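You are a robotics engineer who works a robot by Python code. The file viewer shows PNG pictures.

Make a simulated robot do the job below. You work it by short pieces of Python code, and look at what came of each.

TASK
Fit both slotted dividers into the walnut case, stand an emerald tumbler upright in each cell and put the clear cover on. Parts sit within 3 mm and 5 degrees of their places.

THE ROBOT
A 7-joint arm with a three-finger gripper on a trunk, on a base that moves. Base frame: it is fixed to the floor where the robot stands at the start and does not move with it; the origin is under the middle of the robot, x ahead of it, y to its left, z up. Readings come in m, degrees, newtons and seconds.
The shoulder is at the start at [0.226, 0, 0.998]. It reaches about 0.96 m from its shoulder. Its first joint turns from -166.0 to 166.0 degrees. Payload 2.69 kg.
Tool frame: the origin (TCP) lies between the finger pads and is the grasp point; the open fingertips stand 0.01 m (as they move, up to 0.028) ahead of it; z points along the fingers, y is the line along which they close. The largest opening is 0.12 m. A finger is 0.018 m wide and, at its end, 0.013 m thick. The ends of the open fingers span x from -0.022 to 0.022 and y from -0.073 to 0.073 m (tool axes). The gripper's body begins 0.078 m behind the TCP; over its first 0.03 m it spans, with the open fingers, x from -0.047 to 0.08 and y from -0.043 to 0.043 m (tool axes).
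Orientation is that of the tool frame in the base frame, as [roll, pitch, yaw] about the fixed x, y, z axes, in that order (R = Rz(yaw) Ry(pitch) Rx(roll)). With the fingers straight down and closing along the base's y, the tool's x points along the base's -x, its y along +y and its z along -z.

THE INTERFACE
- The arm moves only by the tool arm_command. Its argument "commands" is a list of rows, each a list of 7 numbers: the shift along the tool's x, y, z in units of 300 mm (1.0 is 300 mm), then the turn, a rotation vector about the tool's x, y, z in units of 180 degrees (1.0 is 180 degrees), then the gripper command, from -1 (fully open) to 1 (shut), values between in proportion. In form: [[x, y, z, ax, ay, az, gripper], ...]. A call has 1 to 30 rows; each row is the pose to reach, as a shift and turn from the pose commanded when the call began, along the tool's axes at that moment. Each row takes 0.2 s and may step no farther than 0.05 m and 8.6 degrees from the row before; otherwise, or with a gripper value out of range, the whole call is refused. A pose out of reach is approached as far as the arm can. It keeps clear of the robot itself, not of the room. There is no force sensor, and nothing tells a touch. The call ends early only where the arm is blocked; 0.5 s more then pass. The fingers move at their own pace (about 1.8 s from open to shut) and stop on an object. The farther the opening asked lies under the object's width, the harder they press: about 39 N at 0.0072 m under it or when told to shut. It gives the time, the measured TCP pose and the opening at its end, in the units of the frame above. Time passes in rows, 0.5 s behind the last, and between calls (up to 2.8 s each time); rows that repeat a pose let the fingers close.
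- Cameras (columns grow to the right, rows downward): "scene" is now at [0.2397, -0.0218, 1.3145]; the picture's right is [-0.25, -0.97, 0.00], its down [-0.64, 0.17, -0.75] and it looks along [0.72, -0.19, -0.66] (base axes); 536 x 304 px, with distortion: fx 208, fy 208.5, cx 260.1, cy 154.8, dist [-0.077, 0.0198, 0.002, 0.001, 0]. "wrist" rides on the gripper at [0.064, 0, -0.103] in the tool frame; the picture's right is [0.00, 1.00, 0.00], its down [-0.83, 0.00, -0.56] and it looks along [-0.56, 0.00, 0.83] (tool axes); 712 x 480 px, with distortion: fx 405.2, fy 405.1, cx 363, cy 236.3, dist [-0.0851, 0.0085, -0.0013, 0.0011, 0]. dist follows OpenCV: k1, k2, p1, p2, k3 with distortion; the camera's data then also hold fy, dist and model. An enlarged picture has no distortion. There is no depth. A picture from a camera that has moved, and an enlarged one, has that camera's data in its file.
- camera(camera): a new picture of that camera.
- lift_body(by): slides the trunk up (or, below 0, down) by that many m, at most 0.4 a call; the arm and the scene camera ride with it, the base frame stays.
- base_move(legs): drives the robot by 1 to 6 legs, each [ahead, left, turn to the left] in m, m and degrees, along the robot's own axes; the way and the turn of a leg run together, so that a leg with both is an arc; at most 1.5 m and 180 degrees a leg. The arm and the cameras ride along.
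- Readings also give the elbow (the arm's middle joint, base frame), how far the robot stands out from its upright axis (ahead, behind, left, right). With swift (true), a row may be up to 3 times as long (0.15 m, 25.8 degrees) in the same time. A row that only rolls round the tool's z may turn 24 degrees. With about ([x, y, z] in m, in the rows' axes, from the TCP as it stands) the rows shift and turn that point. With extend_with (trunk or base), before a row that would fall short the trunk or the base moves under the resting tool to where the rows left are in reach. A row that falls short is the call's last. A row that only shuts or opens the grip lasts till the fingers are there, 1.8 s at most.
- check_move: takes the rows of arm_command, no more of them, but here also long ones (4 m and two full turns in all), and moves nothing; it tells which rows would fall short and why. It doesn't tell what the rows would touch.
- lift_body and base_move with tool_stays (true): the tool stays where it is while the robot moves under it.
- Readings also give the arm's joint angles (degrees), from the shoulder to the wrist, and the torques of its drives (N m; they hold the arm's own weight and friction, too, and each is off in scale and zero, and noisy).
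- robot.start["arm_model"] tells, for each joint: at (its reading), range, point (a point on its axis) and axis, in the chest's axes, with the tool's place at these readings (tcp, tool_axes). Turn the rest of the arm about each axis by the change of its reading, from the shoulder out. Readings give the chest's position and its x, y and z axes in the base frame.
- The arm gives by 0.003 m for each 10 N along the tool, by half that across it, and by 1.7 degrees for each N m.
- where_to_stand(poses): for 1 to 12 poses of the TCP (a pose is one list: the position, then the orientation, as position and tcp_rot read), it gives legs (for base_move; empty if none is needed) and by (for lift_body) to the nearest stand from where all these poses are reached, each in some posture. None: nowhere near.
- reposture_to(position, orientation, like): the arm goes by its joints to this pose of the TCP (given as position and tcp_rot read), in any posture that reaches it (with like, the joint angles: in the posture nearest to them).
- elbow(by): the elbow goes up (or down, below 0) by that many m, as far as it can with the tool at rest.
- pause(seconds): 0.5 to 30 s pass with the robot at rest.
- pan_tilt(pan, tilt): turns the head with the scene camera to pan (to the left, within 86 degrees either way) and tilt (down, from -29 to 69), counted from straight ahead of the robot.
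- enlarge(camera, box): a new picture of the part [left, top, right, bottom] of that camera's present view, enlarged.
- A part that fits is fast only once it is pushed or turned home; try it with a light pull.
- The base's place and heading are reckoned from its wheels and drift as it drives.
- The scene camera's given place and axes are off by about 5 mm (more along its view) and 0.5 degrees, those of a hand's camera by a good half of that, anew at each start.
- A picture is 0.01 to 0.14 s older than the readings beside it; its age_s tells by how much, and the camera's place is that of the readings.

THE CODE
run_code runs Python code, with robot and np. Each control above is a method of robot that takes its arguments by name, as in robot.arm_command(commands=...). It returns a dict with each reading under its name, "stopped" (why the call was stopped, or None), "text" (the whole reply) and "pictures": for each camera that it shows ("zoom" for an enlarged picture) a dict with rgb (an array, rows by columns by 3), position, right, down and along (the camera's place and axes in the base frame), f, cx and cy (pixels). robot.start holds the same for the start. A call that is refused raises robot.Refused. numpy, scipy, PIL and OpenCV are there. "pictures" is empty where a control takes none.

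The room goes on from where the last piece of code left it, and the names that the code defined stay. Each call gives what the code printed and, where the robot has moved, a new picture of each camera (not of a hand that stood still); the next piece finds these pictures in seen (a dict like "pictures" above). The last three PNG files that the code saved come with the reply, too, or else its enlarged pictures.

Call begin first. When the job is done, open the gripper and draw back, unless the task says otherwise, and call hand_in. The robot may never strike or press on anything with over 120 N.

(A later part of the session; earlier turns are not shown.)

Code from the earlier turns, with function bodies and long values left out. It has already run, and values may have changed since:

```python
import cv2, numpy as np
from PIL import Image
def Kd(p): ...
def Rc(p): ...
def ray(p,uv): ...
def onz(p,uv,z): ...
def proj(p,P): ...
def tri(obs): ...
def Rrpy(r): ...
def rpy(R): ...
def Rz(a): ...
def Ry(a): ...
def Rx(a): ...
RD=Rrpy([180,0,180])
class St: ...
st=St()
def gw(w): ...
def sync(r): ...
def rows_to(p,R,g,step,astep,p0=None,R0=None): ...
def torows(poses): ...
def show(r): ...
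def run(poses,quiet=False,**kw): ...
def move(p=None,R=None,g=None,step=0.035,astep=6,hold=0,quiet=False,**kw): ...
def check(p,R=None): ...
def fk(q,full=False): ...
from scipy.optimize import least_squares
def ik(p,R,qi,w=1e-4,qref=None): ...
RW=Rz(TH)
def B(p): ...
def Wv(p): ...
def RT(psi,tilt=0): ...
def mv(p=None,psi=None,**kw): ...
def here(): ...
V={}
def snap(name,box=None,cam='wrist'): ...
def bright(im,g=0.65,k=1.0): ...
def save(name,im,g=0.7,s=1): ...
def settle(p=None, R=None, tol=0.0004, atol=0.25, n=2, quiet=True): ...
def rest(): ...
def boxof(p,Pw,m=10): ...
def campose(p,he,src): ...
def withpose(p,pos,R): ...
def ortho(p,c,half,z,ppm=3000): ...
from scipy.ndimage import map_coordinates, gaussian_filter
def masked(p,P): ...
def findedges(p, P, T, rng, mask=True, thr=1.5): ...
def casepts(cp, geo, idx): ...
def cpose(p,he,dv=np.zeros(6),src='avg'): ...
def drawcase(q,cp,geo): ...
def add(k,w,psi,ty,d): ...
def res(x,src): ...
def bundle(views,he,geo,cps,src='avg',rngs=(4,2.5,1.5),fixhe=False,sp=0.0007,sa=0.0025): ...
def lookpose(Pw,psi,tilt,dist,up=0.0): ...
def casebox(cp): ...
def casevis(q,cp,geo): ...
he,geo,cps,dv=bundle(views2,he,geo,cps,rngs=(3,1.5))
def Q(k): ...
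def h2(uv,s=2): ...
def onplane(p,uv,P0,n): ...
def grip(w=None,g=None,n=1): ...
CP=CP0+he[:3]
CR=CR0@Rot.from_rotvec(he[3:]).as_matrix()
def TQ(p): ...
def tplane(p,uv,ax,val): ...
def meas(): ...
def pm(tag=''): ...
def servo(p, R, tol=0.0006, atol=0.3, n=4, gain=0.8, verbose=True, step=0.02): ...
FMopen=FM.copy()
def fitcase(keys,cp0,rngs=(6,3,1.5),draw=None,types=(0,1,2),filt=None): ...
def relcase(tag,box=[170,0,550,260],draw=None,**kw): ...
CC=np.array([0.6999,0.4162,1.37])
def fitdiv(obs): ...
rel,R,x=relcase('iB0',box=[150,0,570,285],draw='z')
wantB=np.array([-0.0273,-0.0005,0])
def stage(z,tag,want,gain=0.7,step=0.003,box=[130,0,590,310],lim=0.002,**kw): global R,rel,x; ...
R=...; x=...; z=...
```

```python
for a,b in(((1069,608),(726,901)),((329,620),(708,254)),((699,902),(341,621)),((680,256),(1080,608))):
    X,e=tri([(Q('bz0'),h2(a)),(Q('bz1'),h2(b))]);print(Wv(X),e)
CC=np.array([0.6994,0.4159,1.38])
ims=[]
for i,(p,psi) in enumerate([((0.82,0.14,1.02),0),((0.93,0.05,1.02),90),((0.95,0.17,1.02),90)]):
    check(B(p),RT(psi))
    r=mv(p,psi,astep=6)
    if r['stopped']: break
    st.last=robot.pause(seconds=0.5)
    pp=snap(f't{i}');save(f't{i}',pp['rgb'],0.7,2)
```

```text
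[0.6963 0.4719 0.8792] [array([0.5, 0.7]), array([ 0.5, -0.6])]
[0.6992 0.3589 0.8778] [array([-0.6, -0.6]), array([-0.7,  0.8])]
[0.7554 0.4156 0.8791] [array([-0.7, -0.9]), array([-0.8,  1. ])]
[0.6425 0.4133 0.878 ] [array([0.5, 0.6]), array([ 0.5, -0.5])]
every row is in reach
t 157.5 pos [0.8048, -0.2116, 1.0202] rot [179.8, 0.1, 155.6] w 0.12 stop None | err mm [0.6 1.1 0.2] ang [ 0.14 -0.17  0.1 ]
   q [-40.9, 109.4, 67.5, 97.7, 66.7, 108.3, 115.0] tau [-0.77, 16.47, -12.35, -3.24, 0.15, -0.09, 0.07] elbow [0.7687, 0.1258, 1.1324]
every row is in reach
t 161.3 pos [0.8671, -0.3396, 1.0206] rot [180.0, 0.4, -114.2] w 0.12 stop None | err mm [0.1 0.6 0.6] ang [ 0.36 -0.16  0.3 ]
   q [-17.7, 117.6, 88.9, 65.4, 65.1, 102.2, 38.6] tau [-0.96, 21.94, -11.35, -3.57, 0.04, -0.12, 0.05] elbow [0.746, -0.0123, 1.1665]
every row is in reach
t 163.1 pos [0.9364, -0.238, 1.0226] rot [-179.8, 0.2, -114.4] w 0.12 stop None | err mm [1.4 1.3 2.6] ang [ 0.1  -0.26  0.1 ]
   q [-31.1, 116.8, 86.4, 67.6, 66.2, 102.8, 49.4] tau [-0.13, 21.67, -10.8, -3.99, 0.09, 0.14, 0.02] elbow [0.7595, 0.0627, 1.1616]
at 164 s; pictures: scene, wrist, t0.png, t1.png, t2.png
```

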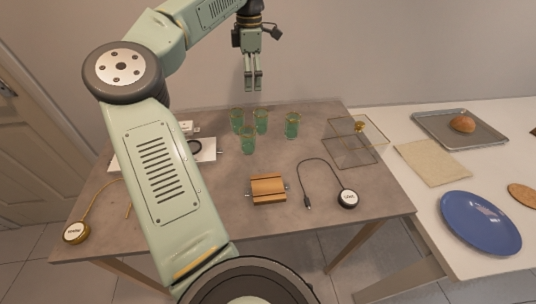

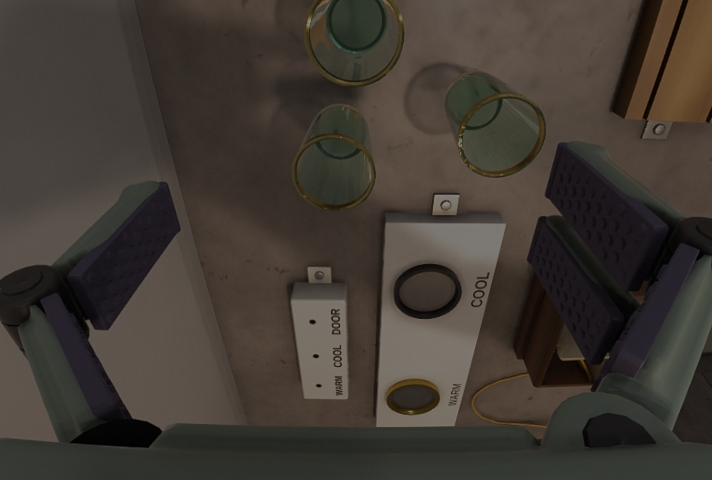

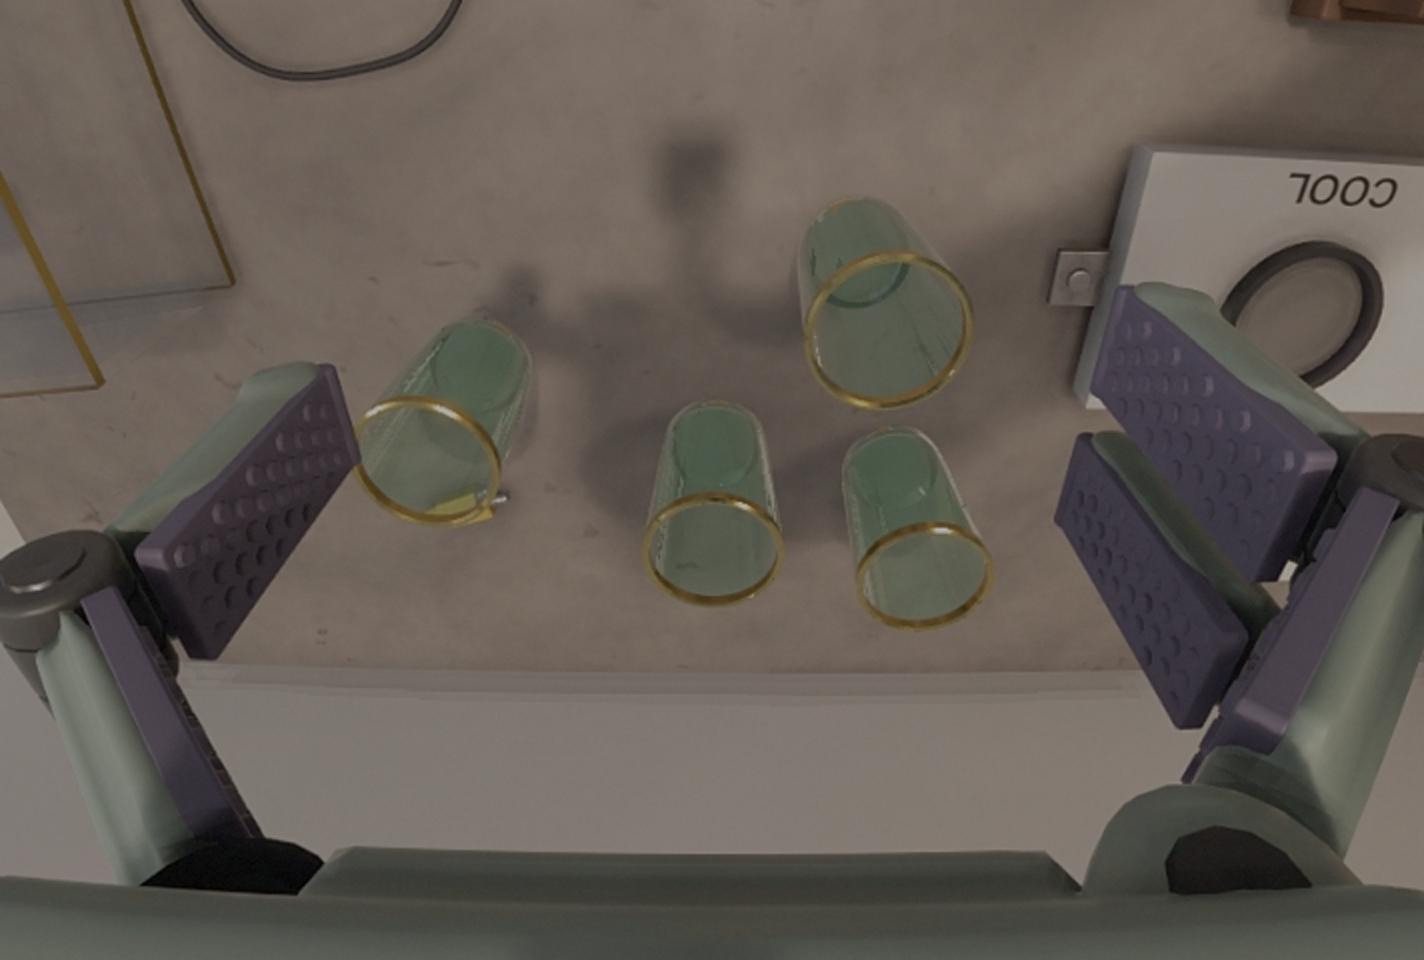

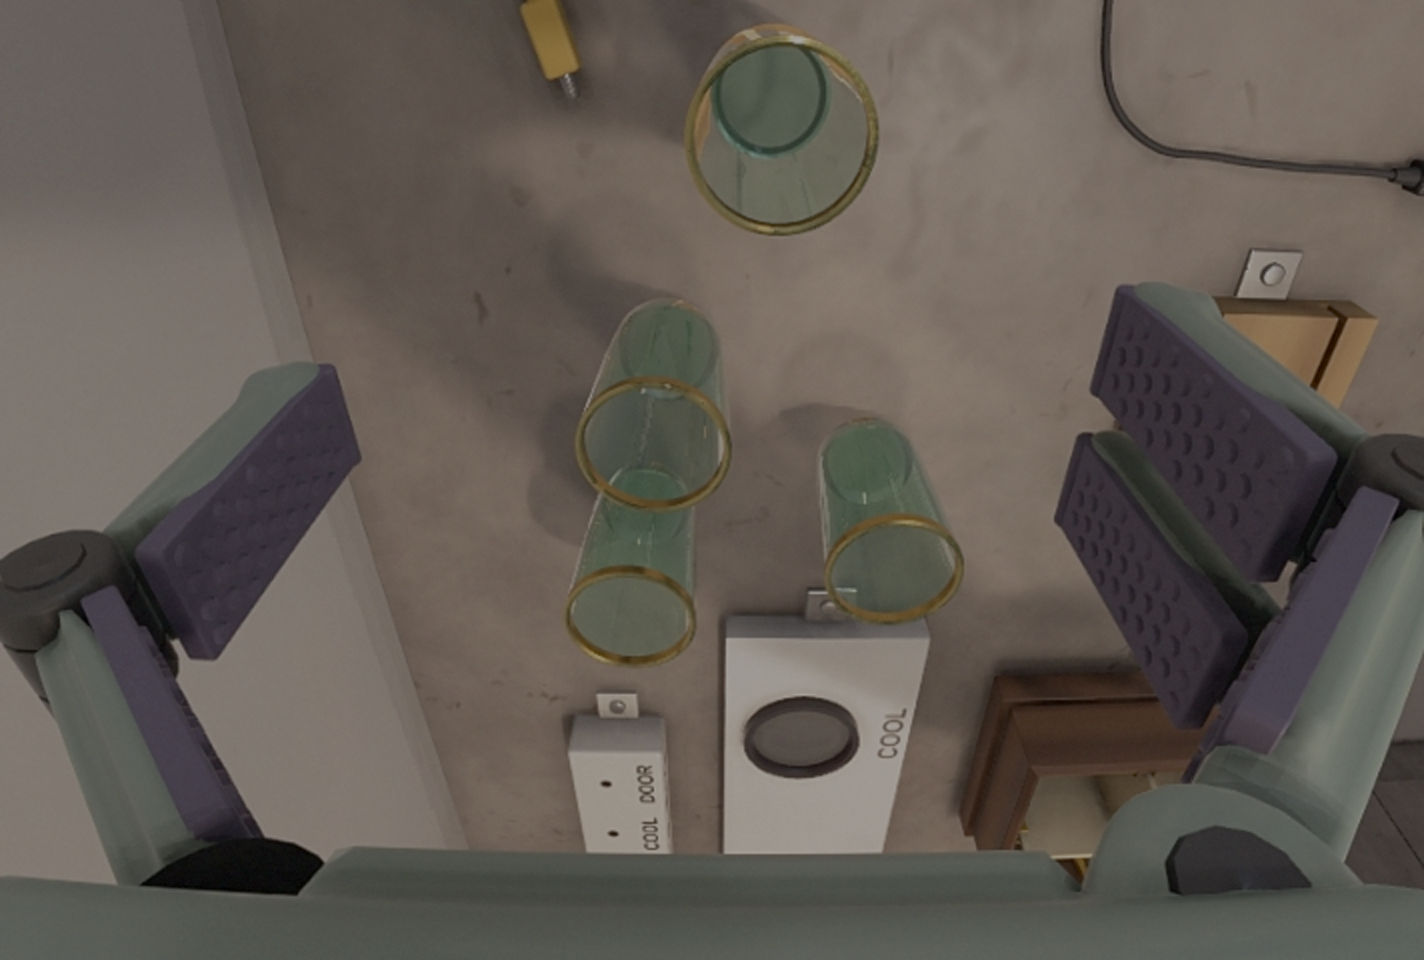

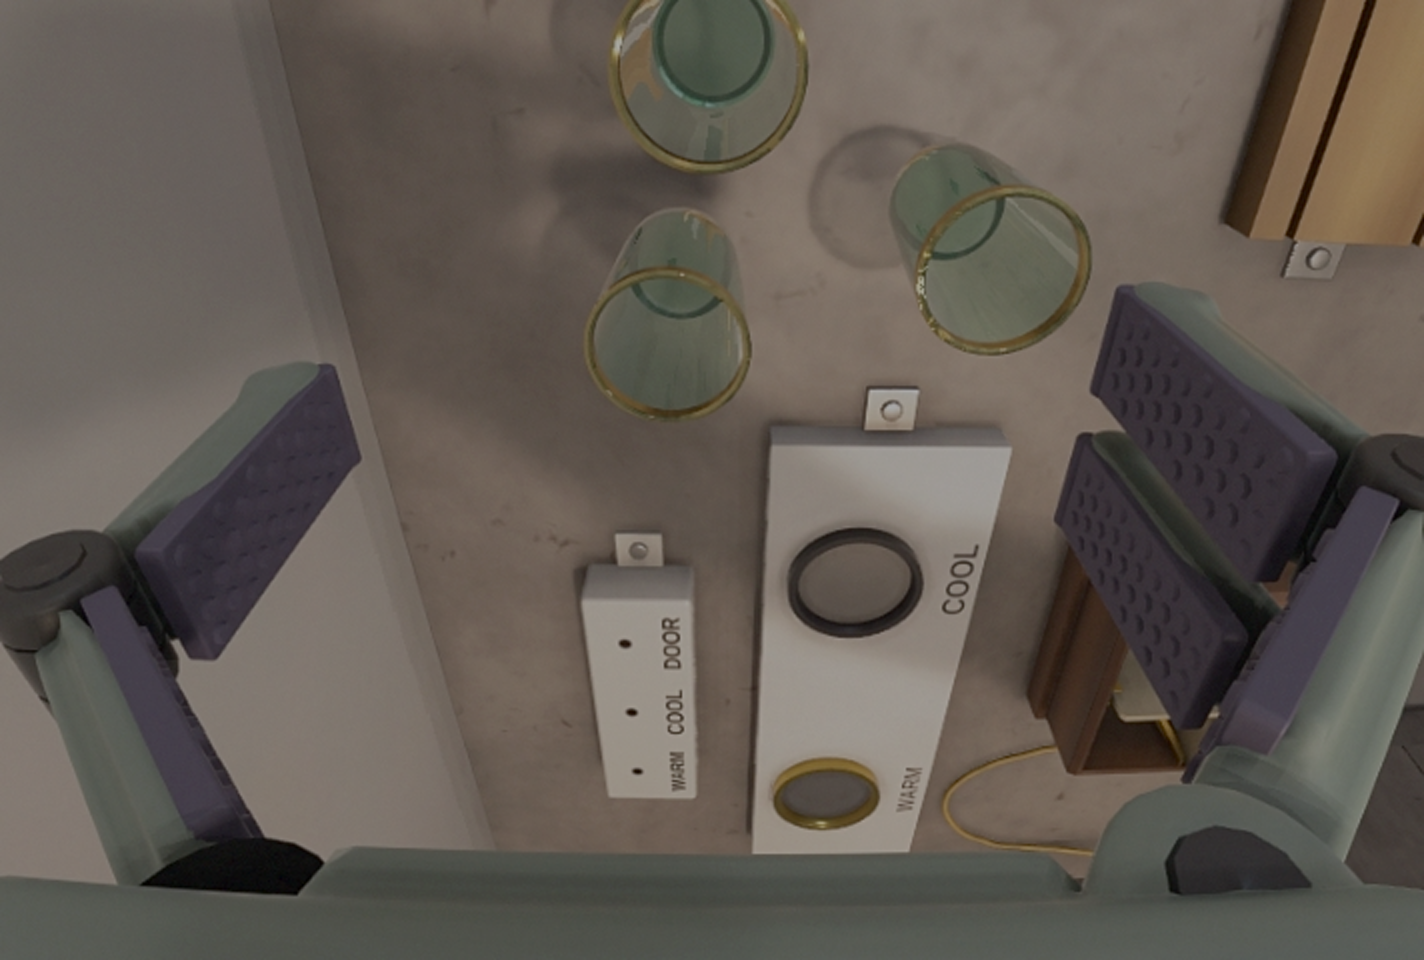

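```python
def goldmap(rgb):
    a=gaussian_filter(rgb.astype(float),(0.6,0.6,0));return (np.minimum(a[...,0],a[...,1]*1.25)-a[...,2])/(a.sum(2)/3+15)
def goldpts(k,thr=0.5):
    g=goldmap(V[k]['rgb']);yy,xx=np.nonzero(g>thr);return np.c_[xx,yy].astype(float)
def rays(p,uv):
    K,d=Kd(p);n=cv2.undistortPointsIter(uv.reshape(-1,1,2),K,d,None,None,(3,30,1e-9)).reshape(-1,2)
    v=np.c_[n,np.ones(len(n))]@Rc(p).T;return np.array(p['position']),v
def fitrim(keys,c0,r0=0.0235,fix=False,tols=(0.006,0.004,0.003),q=Q,frameB=True):
    x=np.r_[c0,r0];D=[]
    for k in keys:
        o,v=rays(q(k),goldpts(k))
        if frameB:o=Wv(o);v=v@RW
        D.append((o,v))
    def dist(x,o,v):
        P=o+v*((x[2]-o[2])/v[:,2])[:,None];d=P[:,:2]-x[:2];return np.hypot(*d.T)-x[3],np.arctan2(d[:,1],d[:,0])
    for tol in tols:
        S=[]
        for o,v in D:
            d,a=dist(x,o,v);m=np.abs(d)<tol;b=((a[m]+np.pi)/(2*np.pi)*36).astype(int)%36;w=1/np.sqrt(np.bincount(b,minlength=36)[b]+3.)
            S.append((o,v[m],w,len(set(b))))
        def f(y):
            xx=np.r_[y[:2],x[2],y[2]] if fix else y
            return np.concatenate([dist(xx,o,v)[0]*w*1000 for o,v,w,n in S])
        s=least_squares(f,x[[0,1,3]] if fix else x,x_scale=0.001);x=np.r_[s.x[:2],x[2],s.x[2]] if fix else s.x
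    return x,[n for *_,n in S]
cen={'g1':{'t0':(888,330),'t1':(893,569),'t2':(1003,269)},'g2':{'t0':(925,576),'t1':(631,615),'t2':(668,343)},'g3':{'t0':(714,548),'t1':(654,443),'t2':(709,72)},'g4':{'t0':(428,460),'t1':(782,135)}}
G={}
for n,d in cen.items():
    X,e=tri([(Q(k),h2(uv)) for k,uv in d.items()]);G[n],cov=fitrim(list(d),Wv(X));print(n,Wv(X),G[n],cov)
print('plug',Wv(onz(Q('t1'),h2((553,45)),0.805)))
print('wall',Wv(onz(Q('t0'),h2((700,675)),0.80)))
z=snap('tz',[280,90,400,220]);save('z',z['rgb'],0.7,2)
z=snap('tzs',[222,100,312,162],'scene');save('zs',z['rgb'],1,2)
Image.fromarray(np.uint8(np.clip(goldmap(V['t1']['rgb']),0,1)*255)).save('g.png')
```

```text
g1 [0.8627 0.1944 0.8837] [0.8633 0.1944 0.8846 0.0259] [32, 30, 30]
g2 [0.9682 0.221  0.8833] [0.9682 0.2206 0.885  0.0259] [36, 32, 33]
g3 [0.9544 0.1378 0.8823] [0.9546 0.1373 0.8842 0.0259] [34, 30, 28]
g4 [0.9136 0.0338 0.8819] [0.9138 0.0338 0.8839 0.0259] [31, 34]
plug [0.9915 0.0176 0.805 ]
wall [1.12   0.1278 0.8   ]
at 164 s; pictures: z.png, zs.png, g.png
```

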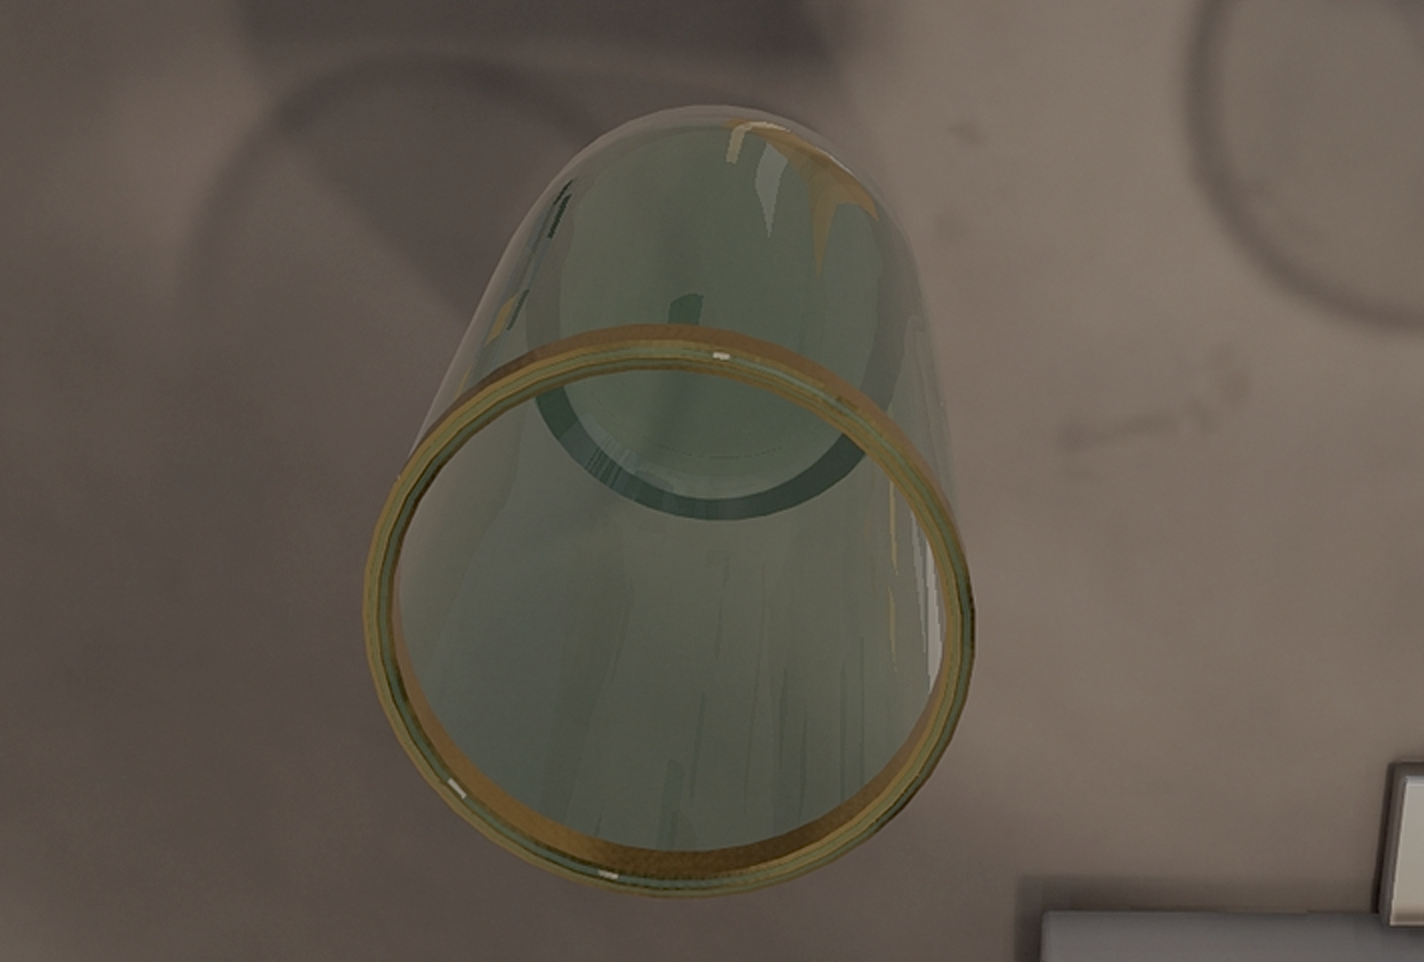

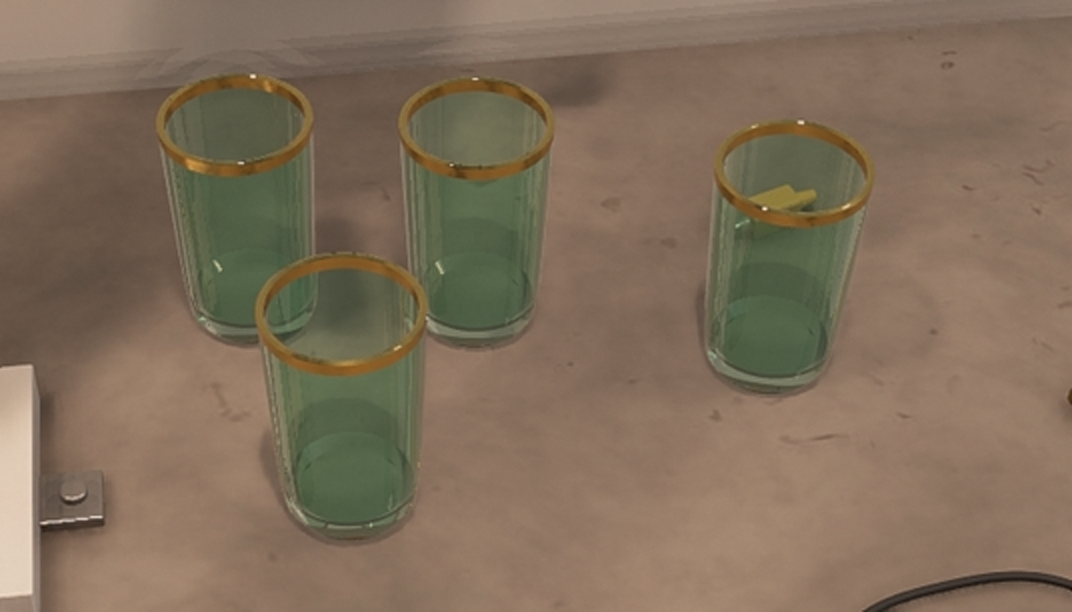

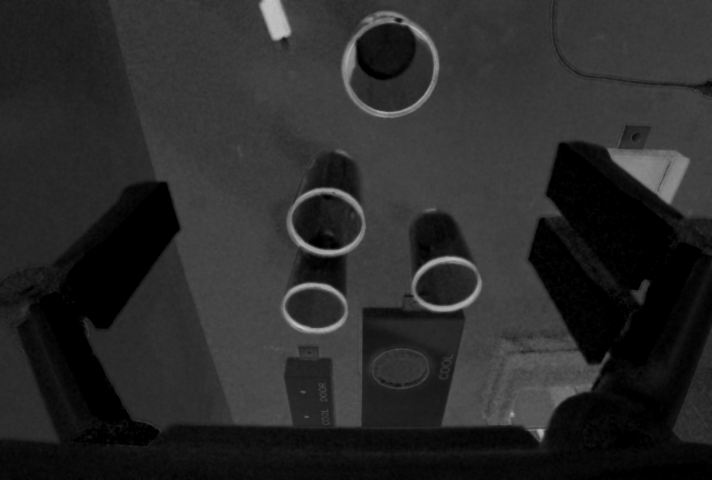

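```python
def sweep(keys,c,half,zs):
    out=[]
    for z in zs:
        I=[]
        for k in keys:
            a=ortho(Q(k),c,half,z,2000).astype(float).mean(2);a=gaussian_filter(a,1)-gaussian_filter(a,8);I.append((a-a.mean())/a.std())
        out.append(np.mean(I,0).var())
    return zs[int(np.argmax(out))],max(out)
zs=np.arange(0.79,0.81,0.0005)
sp=Wv(onz(Q('cb4'),(1020-712,768-480),0.8));print(sp,sweep(['cb2','cb3','cb4','cb6','cb7','cb1','cal0','cal180','ct3'],sp,0.012,zs))
sp=Wv(onz(Q('dz1'),h2((1201,482)),0.8));print(sp,sweep(['dz1','dz3','d0'],sp,0.012,zs))
sp=Wv(onz(Q('t1'),h2((480,303)),0.8));print(sp,sweep(['t1','t2'],sp,0.012,zs))
ZR=0.8844
def hover(n,psi=90):
    g=G[n];P=B([g[0],g[1],0.8905]);Rg=RT(psi)
    move(np.r_[P[:2],max(st.p[2],1.0)],Rg,g=gw(0.078),astep=8,quiet=True);move(P+[0,0,0.055],step=0.02,quiet=True)
    st.last=robot.pause(seconds=0.5);snap('h');snap('hz',[220,20,500,260])
    x,cov=fitrim(['h','hz'],[g[0],g[1],ZR],0.0259,fix=True);mp,mR=meas();print(n,'rim',x,cov,'tool-rim mm',((Wv(mp)-x[:3])*1000).round(1),rpy(RW.T@mR@RD.T).round(2))
    return x,mp
gx,mp=hover('g1')
save('z',V['hz']['rgb'])
```

```text
[0.7175 0.5995 0.8   ] (np.float64(0.7999999999999989), np.float64(0.8894883012022539))
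[0.6095 0.1758 0.8   ] (np.float64(0.8034999999999985), np.float64(0.577550795287142))
[1.0348 0.1188 0.8   ] (np.float64(0.79), np.float64(0.5591963562379755))
g1 rim [0.8646 0.1941 0.8844 0.0258] [36, 36] tool-rim mm [-1.9  1.5 63.1] [-0.16 -0.33 90.13]
at 166 s; pictures: scene, wrist, z.png
```

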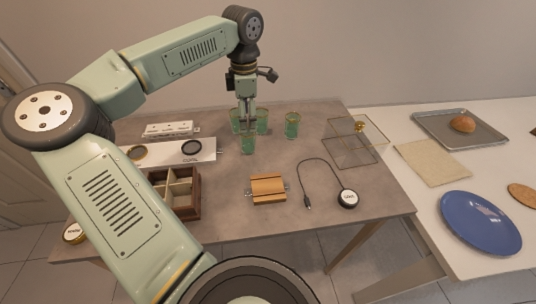

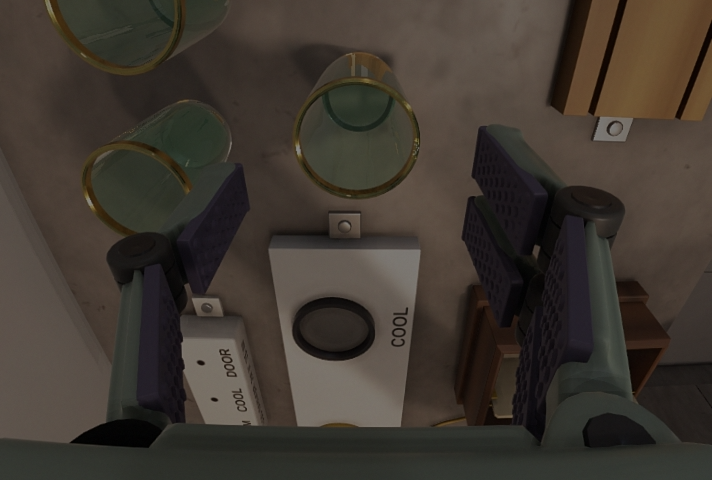

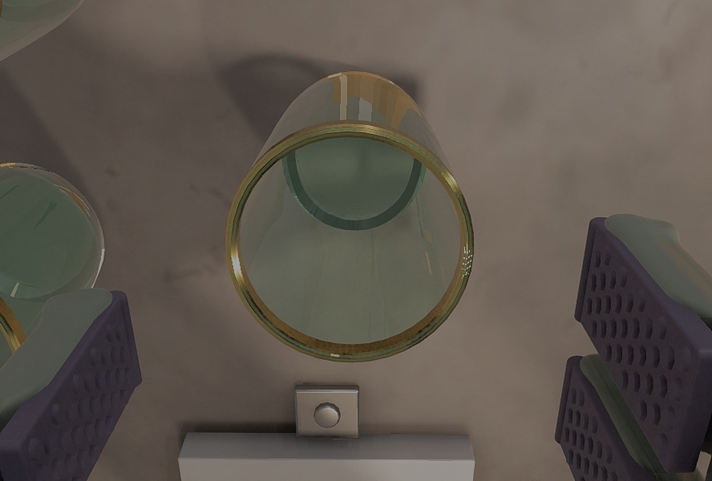

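```python
RRIM=0.02585
def rimtool(tag,c0=(0,0,0.006),box=[215,90,505,320],draw=None):
    snap(tag+'z',box);k=tag+'z';o,v=rays(TQ(V[k]),goldpts(k));x=np.array(c0,float)
    def dist(x,v):
        P=o+v*((x[2]-o[2])/v[:,2])[:,None];d=P[:,:2]-x[:2];return np.hypot(*d.T)-RRIM,np.arctan2(d[:,1],d[:,0])
    for tol in(0.006,0.004,0.003,0.003):
        d,a=dist(x,v);m=np.abs(d)<tol;b=((a[m]+np.pi)/(2*np.pi)*36).astype(int)%36;w=1/np.sqrt(np.bincount(b,minlength=36)[b]+10.)
        x=least_squares(lambda x:dist(x,v[m])[0]*w*1000,x,x_scale=0.001).x
    print('  rim in tool mm',(x*1000).round(2),'cover',len(set(b)))
    if draw:
        im=bright(V[k]['rgb']).copy();a=np.linspace(0,6.28,40)
        for u in proj(TQ(V[k]),x+RRIM*np.c_[np.cos(a),np.sin(a),0*a]): cv2.circle(im,(int(u[0]+.5),int(u[1]+.5)),1,(255,0,255),-1)
        save(draw,im,1)
    return x
def descend(gx,mp):
    d=np.r_[gx[:2],0.8905]-Wv(mp)
    move(st.p+B(d*[1,1,0.3]),step=0.01,quiet=True);move(st.p+B(d*[0,0,0.7]),step=0.01,quiet=True);st.last=robot.pause(seconds=0.5)
    for i in range(3):
        c=rimtool('r')
        if np.abs(c[:2]).max()<0.0008 or i==2: break
        move(st.p+st.R@np.r_[c[:2]*0.7,0],quiet=True);st.last=robot.pause(seconds=0.5)
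    mp,mR=pm();return c,mp
c,mp=descend(gx,mp)
grip(0.058);grip(0.0495,n=3);st.last=robot.pause(seconds=0.5);c1=rimtool('r1',draw='z');mp1,_=pm()
z=snap('s',[215,100,305,175],'scene');save('zs',z['rgb'],1,2)
```

```text
rim in tool mm [-2.17  0.2   4.93] cover 36
  rim in tool mm [-0.83  0.44  5.03] cover 36
  rim in tool mm [0.18 0.59 5.02] cover 36
 meas [0.8646 0.1935 0.8893] [-0.09 -0.31 90.2 ] w 0.0784
grip 0.033333333333333215 -> 0.0575 None
grip 0.17499999999999993 -> 0.0517 None
  rim in tool mm [0.1  0.16 5.25] cover 36
 meas [0.8646 0.1935 0.8893] [-0.09 -0.31 90.19] w 0.0517
at 173 s; pictures: scene, wrist, z.png, zs.png
```

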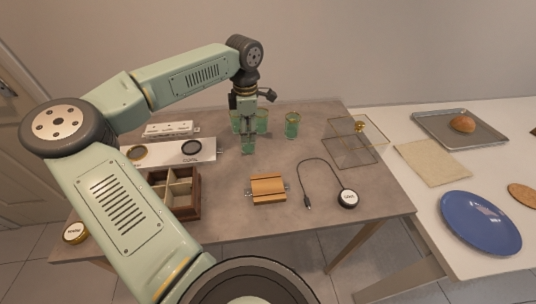

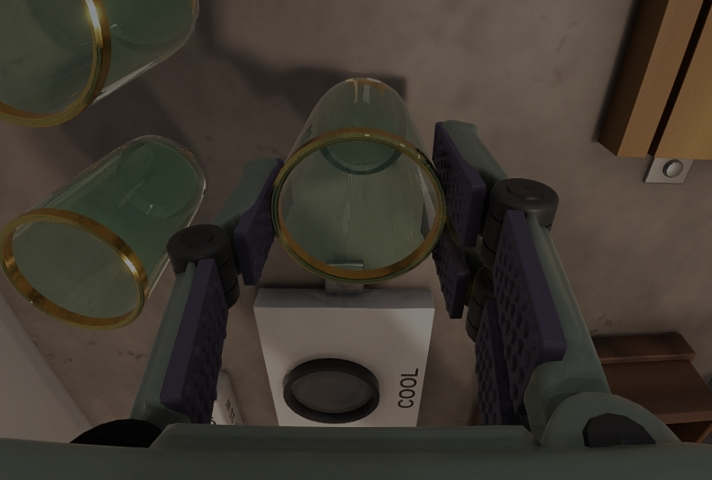

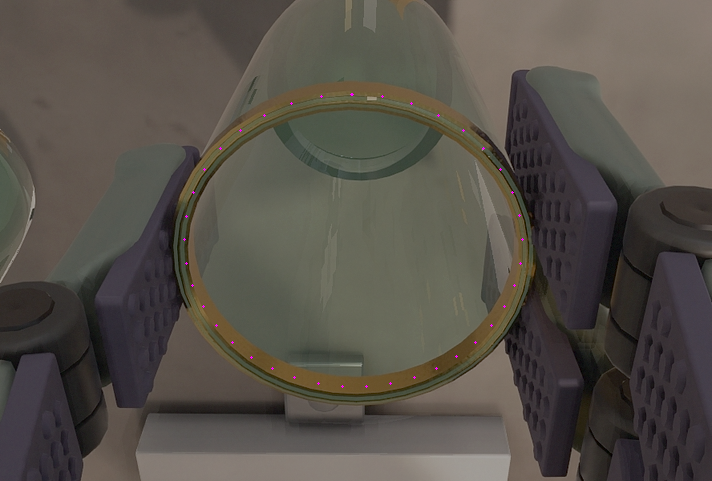

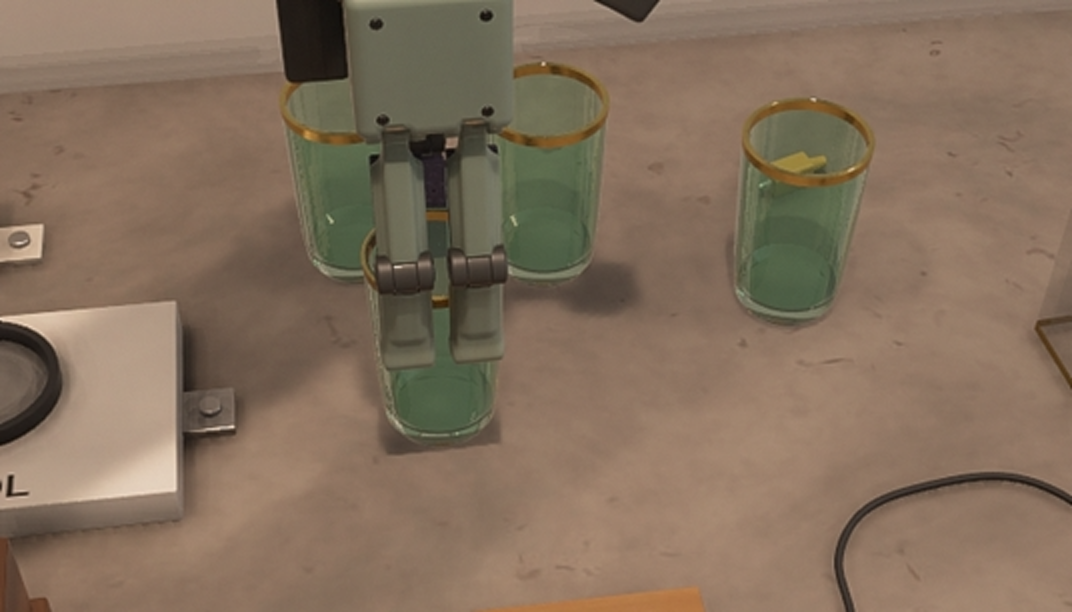

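```python
snap('tb0',[280,50,440,200])
move(st.p+[0,0,0.015],step=0.004,quiet=True);st.last=robot.pause(seconds=0.5);c2=rimtool('r2')
if abs(c2[2]-c1[2])<0.002:
    move(np.r_[st.p[:2],1.02],step=0.02);st.last=robot.pause(seconds=0.5);c2=rimtool('r2')
    snap('tb1',[280,50,440,200])
    def cellpos(su,sv): return np.r_[CC[:2],0]+Rz(CC[2])@np.array([su*0.03035,sv*0.03035,0])
    r=mv(cellpos(1,1)+[0,0,1.02],90+CC[2],step=0.025);r=mv(cellpos(1,1)+[0,0,0.985],step=0.01);st.last=robot.pause(seconds=0.5)
    c2=rimtool('r2');snap('p0')
    save('m',np.hstack([V['tb0']['rgb'],V['tb1']['rgb']]))
    z=snap('s',[125,135,220,230],'scene');save('zs',z['rgb'],1,2)
```

```text
rim in tool mm [0.08 0.14 5.29] cover 36
t 176.3 pos [0.8671, -0.1816, 1.0205] rot [-180.0, 0.1, -114.3] w 0.0517 stop None | err mm [-0.7 -0.4  0.5] ang [ 0.09 -0.04  0.2 ]
   q [-45.9, 116.2, 76.4, 90.0, 63.4, 102.3, 39.3] tau [-0.97, 18.35, -12.54, -4.59, 0.07, 0.13, 0.09] elbow [0.7451, 0.1474, 1.1649]
  rim in tool mm [0.11 0.17 5.32] cover 36
t 179.7 pos [0.8502, 0.1034, 1.0235] rot [179.8, 0.0, -112.9] w 0.0517 stop None | err mm [ 1.5 -1.   3.5] ang [0.08 0.18 0.22]
   q [-88.5, 110.2, 64.6, 105.9, 62.4, 107.2, 61.7] tau [-0.24, 15.97, -11.99, -4.47, 0.04, 0.12, 0.07] elbow [0.6135, 0.3462, 1.1378]
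t 180.9 pos [0.8483, 0.1043, 0.986] rot [179.8, 0.1, -112.9] w 0.0517 stop None | err mm [-0.4 -0.1  1. ] ang [0.17 0.14 0.22]
   q [-89.5, 107.3, 67.2, 110.2, 65.2, 104.4, 60.6] tau [-0.19, 14.78, -12.31, -3.77, 0.08, -0.15, 0.09] elbow [0.6115, 0.3584, 1.1196]
  rim in tool mm [0.02 0.13 5.27] cover 36
at 181 s; pictures: scene, wrist, m.png, zs.png
```

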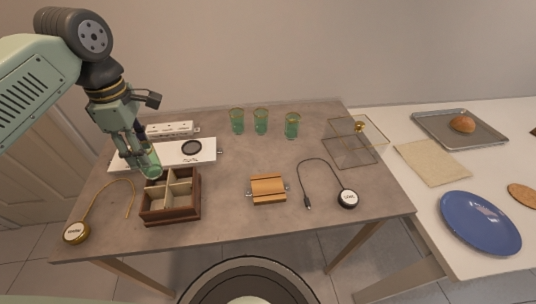

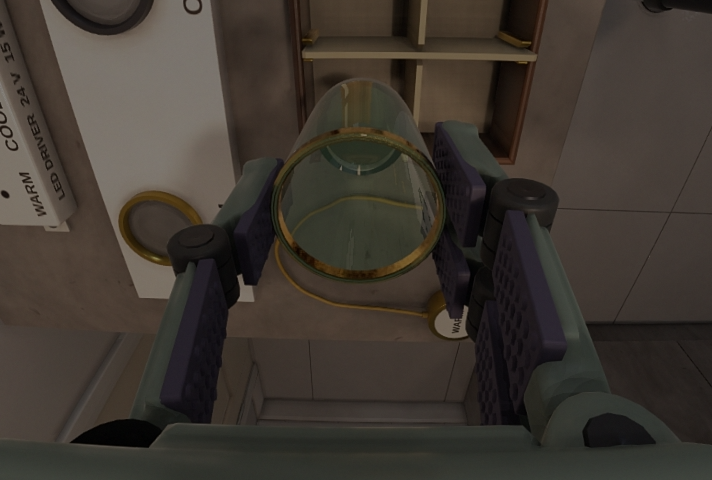

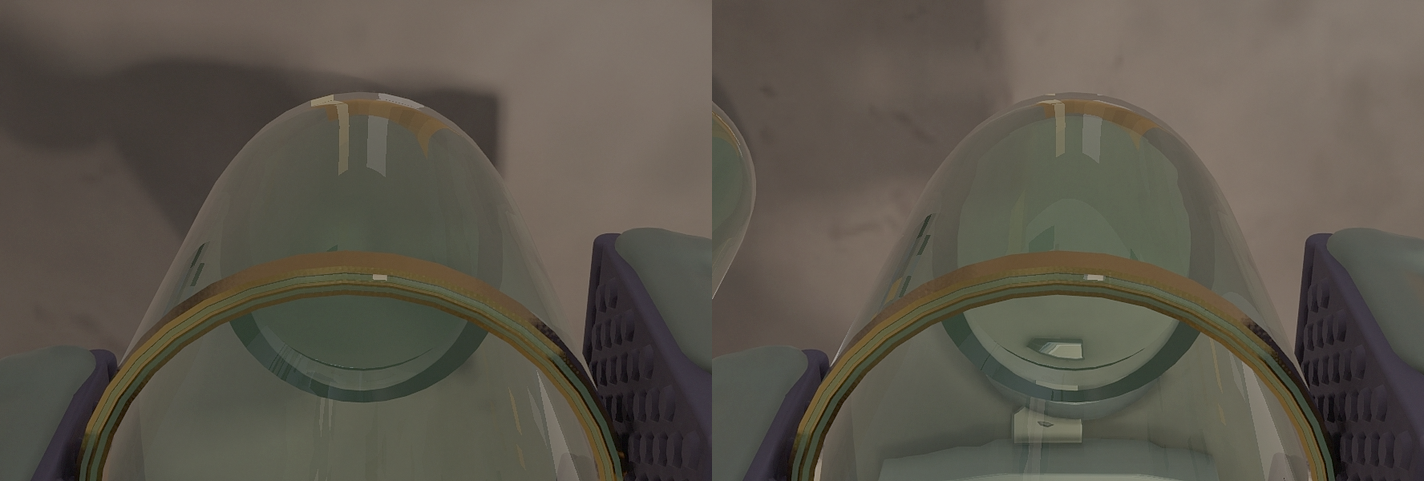

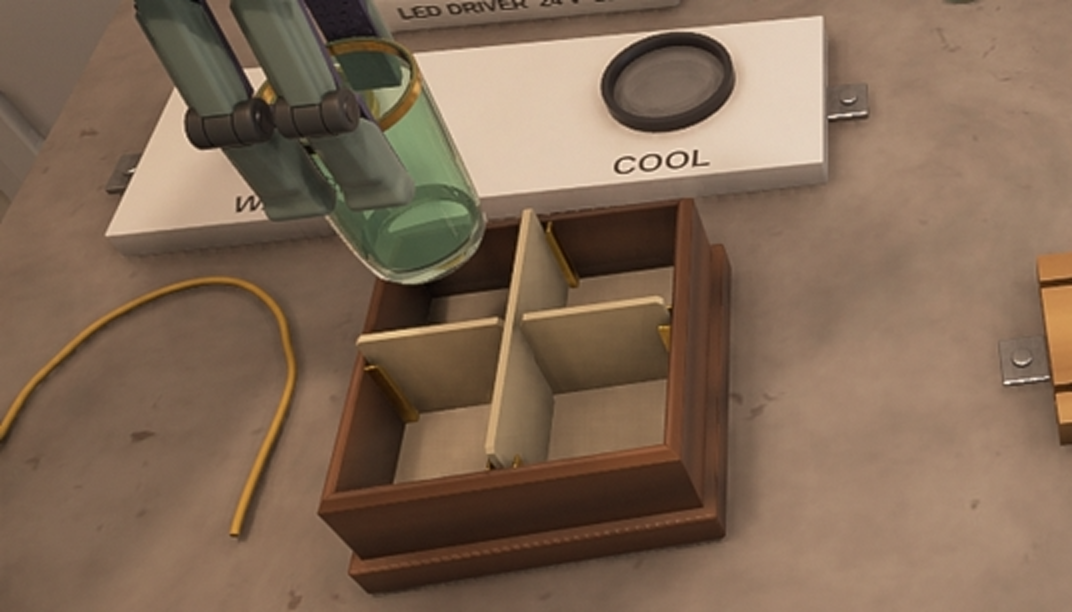

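```python
def caselines(cp):
    L=[];a,b,zt,zf=geo
    for sd in range(4):
        Rr=Rz(cp[2]+90*sd);c=np.r_[cp[:2],0]
        for h,z in((b,zt),(a,zt)): L.append([c+Rr@[h,t*h,z] for t in np.linspace(-1,1,15)])
        for o in(-.0015,.0015): L.append([c+Rr@[t,o,0.8785] for t in np.linspace(.008,.056,7)])
    return np.concatenate(L)@RW.T
def overlay(k,name=None,extra=None):
    im=bright(V[k]['rgb']).copy();q=Q(k);P=caselines(CC)
    for u in proj(q,P):
        if np.abs(u).max()<3000: cv2.circle(im,(int(round(u[0]*4)),int(round(u[1]*4))),4,(0,255,0),-1,cv2.LINE_AA,2)
    if name: save(name,im,1,2)
    return im
_,Rpick=meas() # placeholder
Rpick=Rc(Q('r1z'))@CR.T
class H: pass
def sethold(c,Rp): H.rim=c;H.up=Rp.T@np.array([0,0,1.]);H.bot=c-H.up*(ZR-0.800)
sethold(c2,Rpick)
def glasspose():
    st.last=robot.pause(seconds=0.5);mp,mR=meas();return Wv(mp+mR@H.bot),Wv(mp+mR@H.rim)
def gstage(cell,zb,gain=0.7,step=0.005,lim=0.004):
    b,t=H.last;d=np.r_[cell[:2]-(b[:2]+t[:2])/2,zb-b[2]];d[:2]=np.clip(d[:2]*gain,-lim,lim)
    r=move(st.p+B(d),step=step,quiet=True);H.last=b,t=glasspose()
    print('  base-cell mm',((b-cell)[:2]*1000).round(1),'rim-cell',((t-cell)[:2]*1000).round(1),'base above floor',round((b[2]-geo[3])*1000,1),'cmd-meas z',round((st.p[2]-st.last['position'][2])*1000,1),'tau',st.last['joint torques'],r['stopped']);return r
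cell=cellpos(1,1);H.last=glasspose()
gstage(cell,0.884)
snap('o',[220,0,620,270]);overlay('o','z')
```

```text
base-cell mm [-0.   0.1] rim-cell [0.5 0.3] base above floor 60.9 cmd-meas z -1.9 tau [-0.71, 15.54, -12.68, -3.73, -0.03, -0.02, 0.07] None
at 183 s; pictures: scene, wrist, z.png
```

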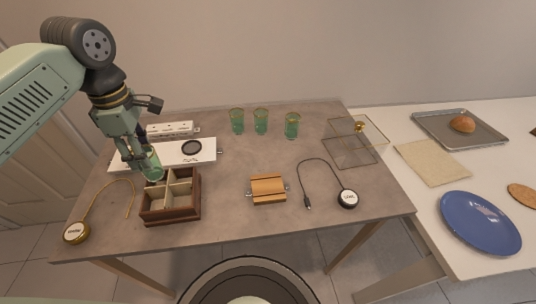

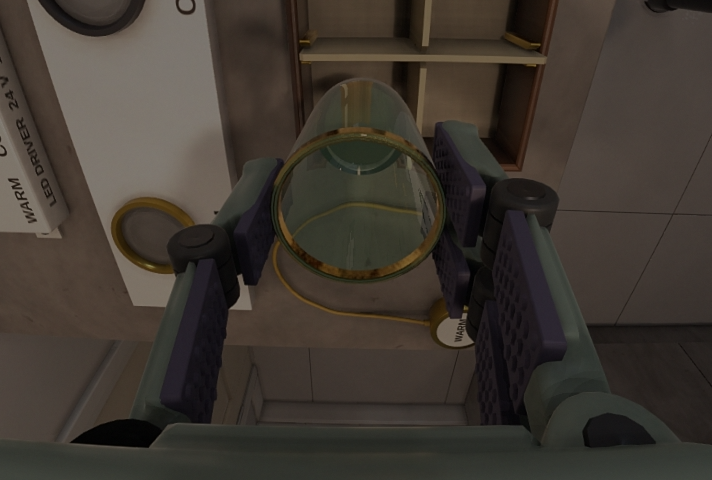

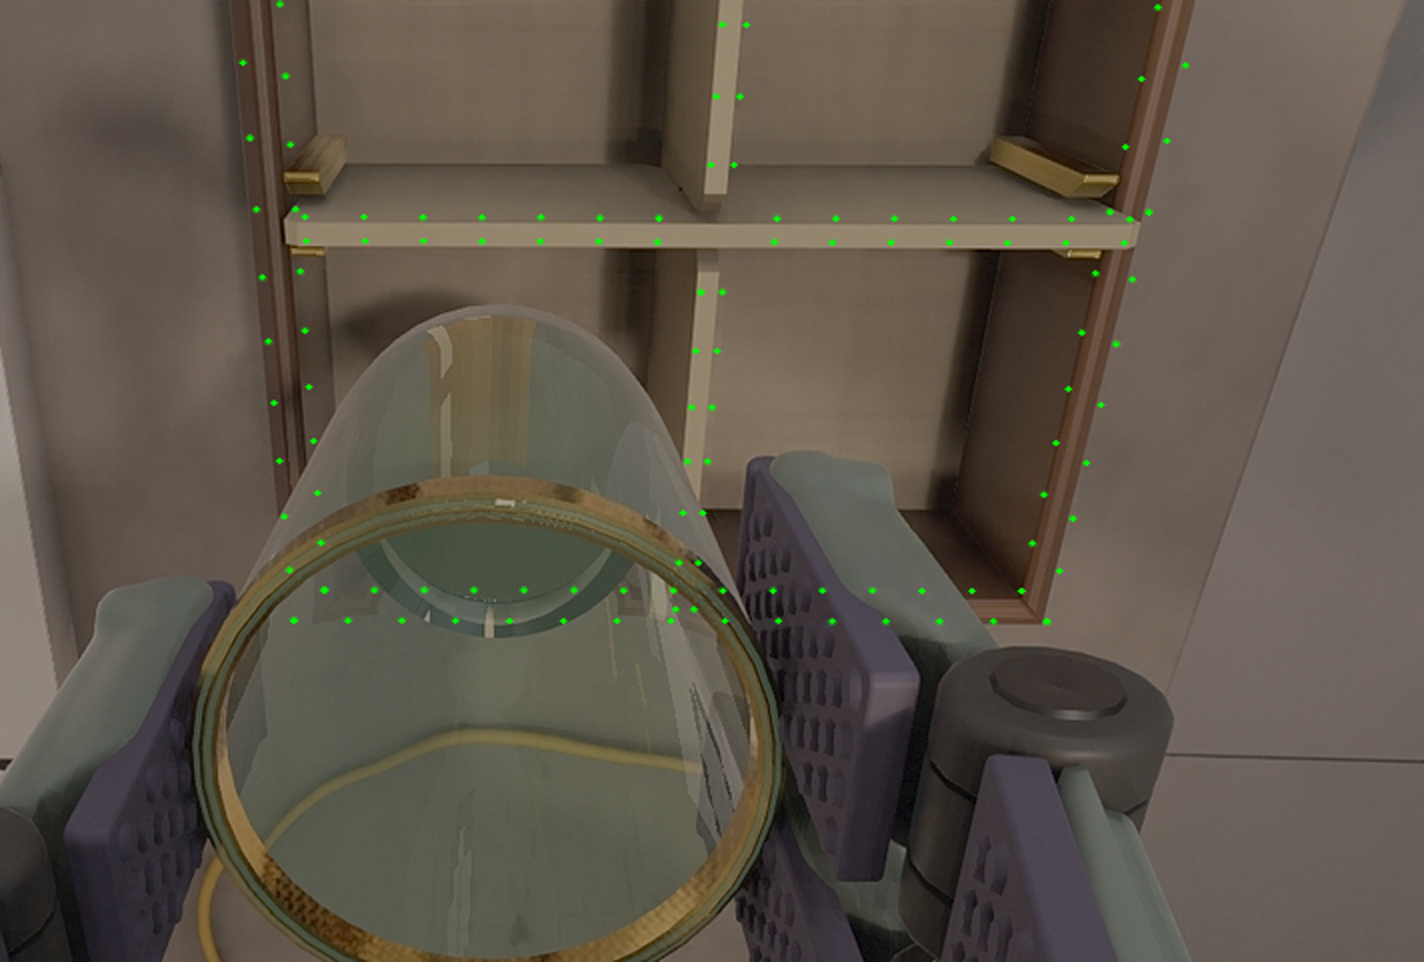

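```python
FMg=np.zeros((480,712),np.uint8)
cv2.fillPoly(FMg,[np.array([(0,435),(70,432),(128,420),(168,280),(165,235),(205,222),(245,158),(288,150),(316,95),(360,72),(408,95),(432,140),(435,118),(482,120),(512,176),(562,192),(562,240),(614,390),(660,405),(712,440),(712,480),(0,480)])],1)
FMg=cv2.dilate(FMg,np.ones((9,9)))
placed=[]
def edgemodel(q,cp):
    idx=np.array(casevis(q,cp,geo));P,T=casepts(cp,geo,idx);P=list(P);T=list(T);c=np.r_[cp[:2],0];cam=Wv(q['position'])
    keep=[]
    for p_,i in zip(P,idx):   # drop what the dividers hide
        a=Rz(-cp[2])@(Wv(p_)-c);b=Rz(-cp[2])@(cam-c);e=a+(b-a)*(0.8795-a[2])/(b[2]-a[2])
        keep.append(all(min(a[j],e[j])>0.004 or max(a[j],e[j])<-0.004 for j in(0,1)))
    P=[p_ for p_,k in zip(P,keep) if k];T=[t for t,k in zip(T,keep) if k]
    for sd in range(4):
        Rr=Rz(cp[2]+90*sd)
        for o in(-.0015,.0015):
            for t in np.linspace(.008,.054,8): P.append(B(c+Rr@[t,o,0.8785]));T.append(B(Rr@[1,0,0]))
    P=np.array(P);T=np.array(T);ok=~masked(q,P);Pw=P@RW
    for g in placed:
        for z in np.linspace(0.825,0.912,30):
            X=Pw+(cam-Pw)*((z-Pw[:,2])/(cam[2]-Pw[:,2]))[:,None];ok&=~((z>=Pw[:,2])&(np.hypot(*(X[:,:2]-g[:2]).T)<0.0235+0.005*(z-0.825)/0.087))
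    uv=proj(q,P);ok&=(uv[:,0]>12)&(uv[:,0]<700)&(uv[:,1]>12)&(uv[:,1]<468)
    return P[ok],T[ok]
def casefix(k,draw=None,R_=0.0035):
    q=Q(k);P,T=edgemodel(q,CC);uv=proj(q,P);t=proj(q,P+T*.001)-uv;t/=np.linalg.norm(t,axis=1)[:,None];n=np.c_[-t[:,1],t[:,0]]
    Ju=(proj(q,P+B([.001,0,0]))-uv)/.001;Jv=(proj(q,P+B([0,.001,0]))-uv)/.001
    im=np.log(gaussian_filter(q['rgb'].astype(float),(0.9,0.9,0))+8);gy,gx_=np.gradient(im,axis=(0,1))
    g=np.arange(-R_,R_+1e-6,0.0001);du,dv_=np.meshgrid(g,g,indexing='ij');X=uv[None,None]+du[...,None,None]*Ju+dv_[...,None,None]*Jv
    S=0
    for c in range(3):
        S=S+(map_coordinates(gx_[...,c],[X[...,1],X[...,0]],order=1)*n[:,0]+map_coordinates(gy[...,c],[X[...,1],X[...,0]],order=1)*n[:,1])**2
    S=np.sqrt(np.minimum(np.sqrt(S),0.25)).mean(2);i=np.unravel_index(S.argmax(),S.shape);d=np.array([du[i],dv_[i],0])
    nu=int((np.abs((Ju*n).sum(1))>np.abs((Jv*n).sum(1))).sum())
    if draw:
        im=cv2.resize(bright(q['rgb']),None,fx=2,fy=2,interpolation=cv2.INTER_CUBIC)
        for u in X[i]*2+.5: cv2.circle(im,(int(round(u[0])),int(round(u[1]))),2,(0,255,0),-1)
        save(draw,im,1)
    return d,(nu,len(P)-nu,round(S.max()/np.median(S),2))
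def glasspose(draw=None):
    st.last=robot.pause(seconds=0.5);p=snap('_f');z=snap('o',boxof(cpose(p,he),[np.r_[CC[:2],0]+Rz(CC[2])@[a,b,0.865] for a in(-.066,.066) for b in(-.066,.066)],6))
    q=Q('o');mR=Rc(q)@CR.T;mp=q['position']-mR@CP;d,inf=casefix('o',draw);print('  case seen at offset mm',(d[:2]*1000).round(1),inf)
    d[0]*=(inf[0]>=6);d[1]*=(inf[1]>=6)
    return Wv(mp+mR@H.bot)-d,Wv(mp+mR@H.rim)-d
FM=FMg
H.last=glasspose();print((np.array(H.last)-cell)[:,:2]*1000)
gstage(cell,0.860);gstage(cell,0.832,lim=0.0015)
H.last=glasspose('z');rimtool('r')
```

```text
case seen at offset mm [0.8 0.7] (32, 32, np.float64(2.88))
[[-0.8011 -0.6865]
 [-0.3076 -0.4197]]
  case seen at offset mm [-0.   0.1] (28, 30, np.float64(2.41))
  base-cell mm [-0.3 -0.4] rim-cell [ 0.2 -0.1] base above floor 36.1 cmd-meas z -1.5 tau [-0.43, 15.65, -13.13, -3.57, -0.05, -0.01, 0.11] None
  case seen at offset mm [ 0.7 -0.3] (25, 25, np.float64(2.27))
  base-cell mm [-0.4  0.4] rim-cell [0.  0.7] base above floor 8.4 cmd-meas z -0.4 tau [0.01, 15.61, -13.3, -3.12, -0.01, -0.03, 0.03] None
  case seen at offset mm [ 0.7 -0.2] (25, 25, np.float64(2.23))
  rim in tool mm [0.18 0.4  4.86] cover 36
at 188 s; pictures: scene, wrist, z.png
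```

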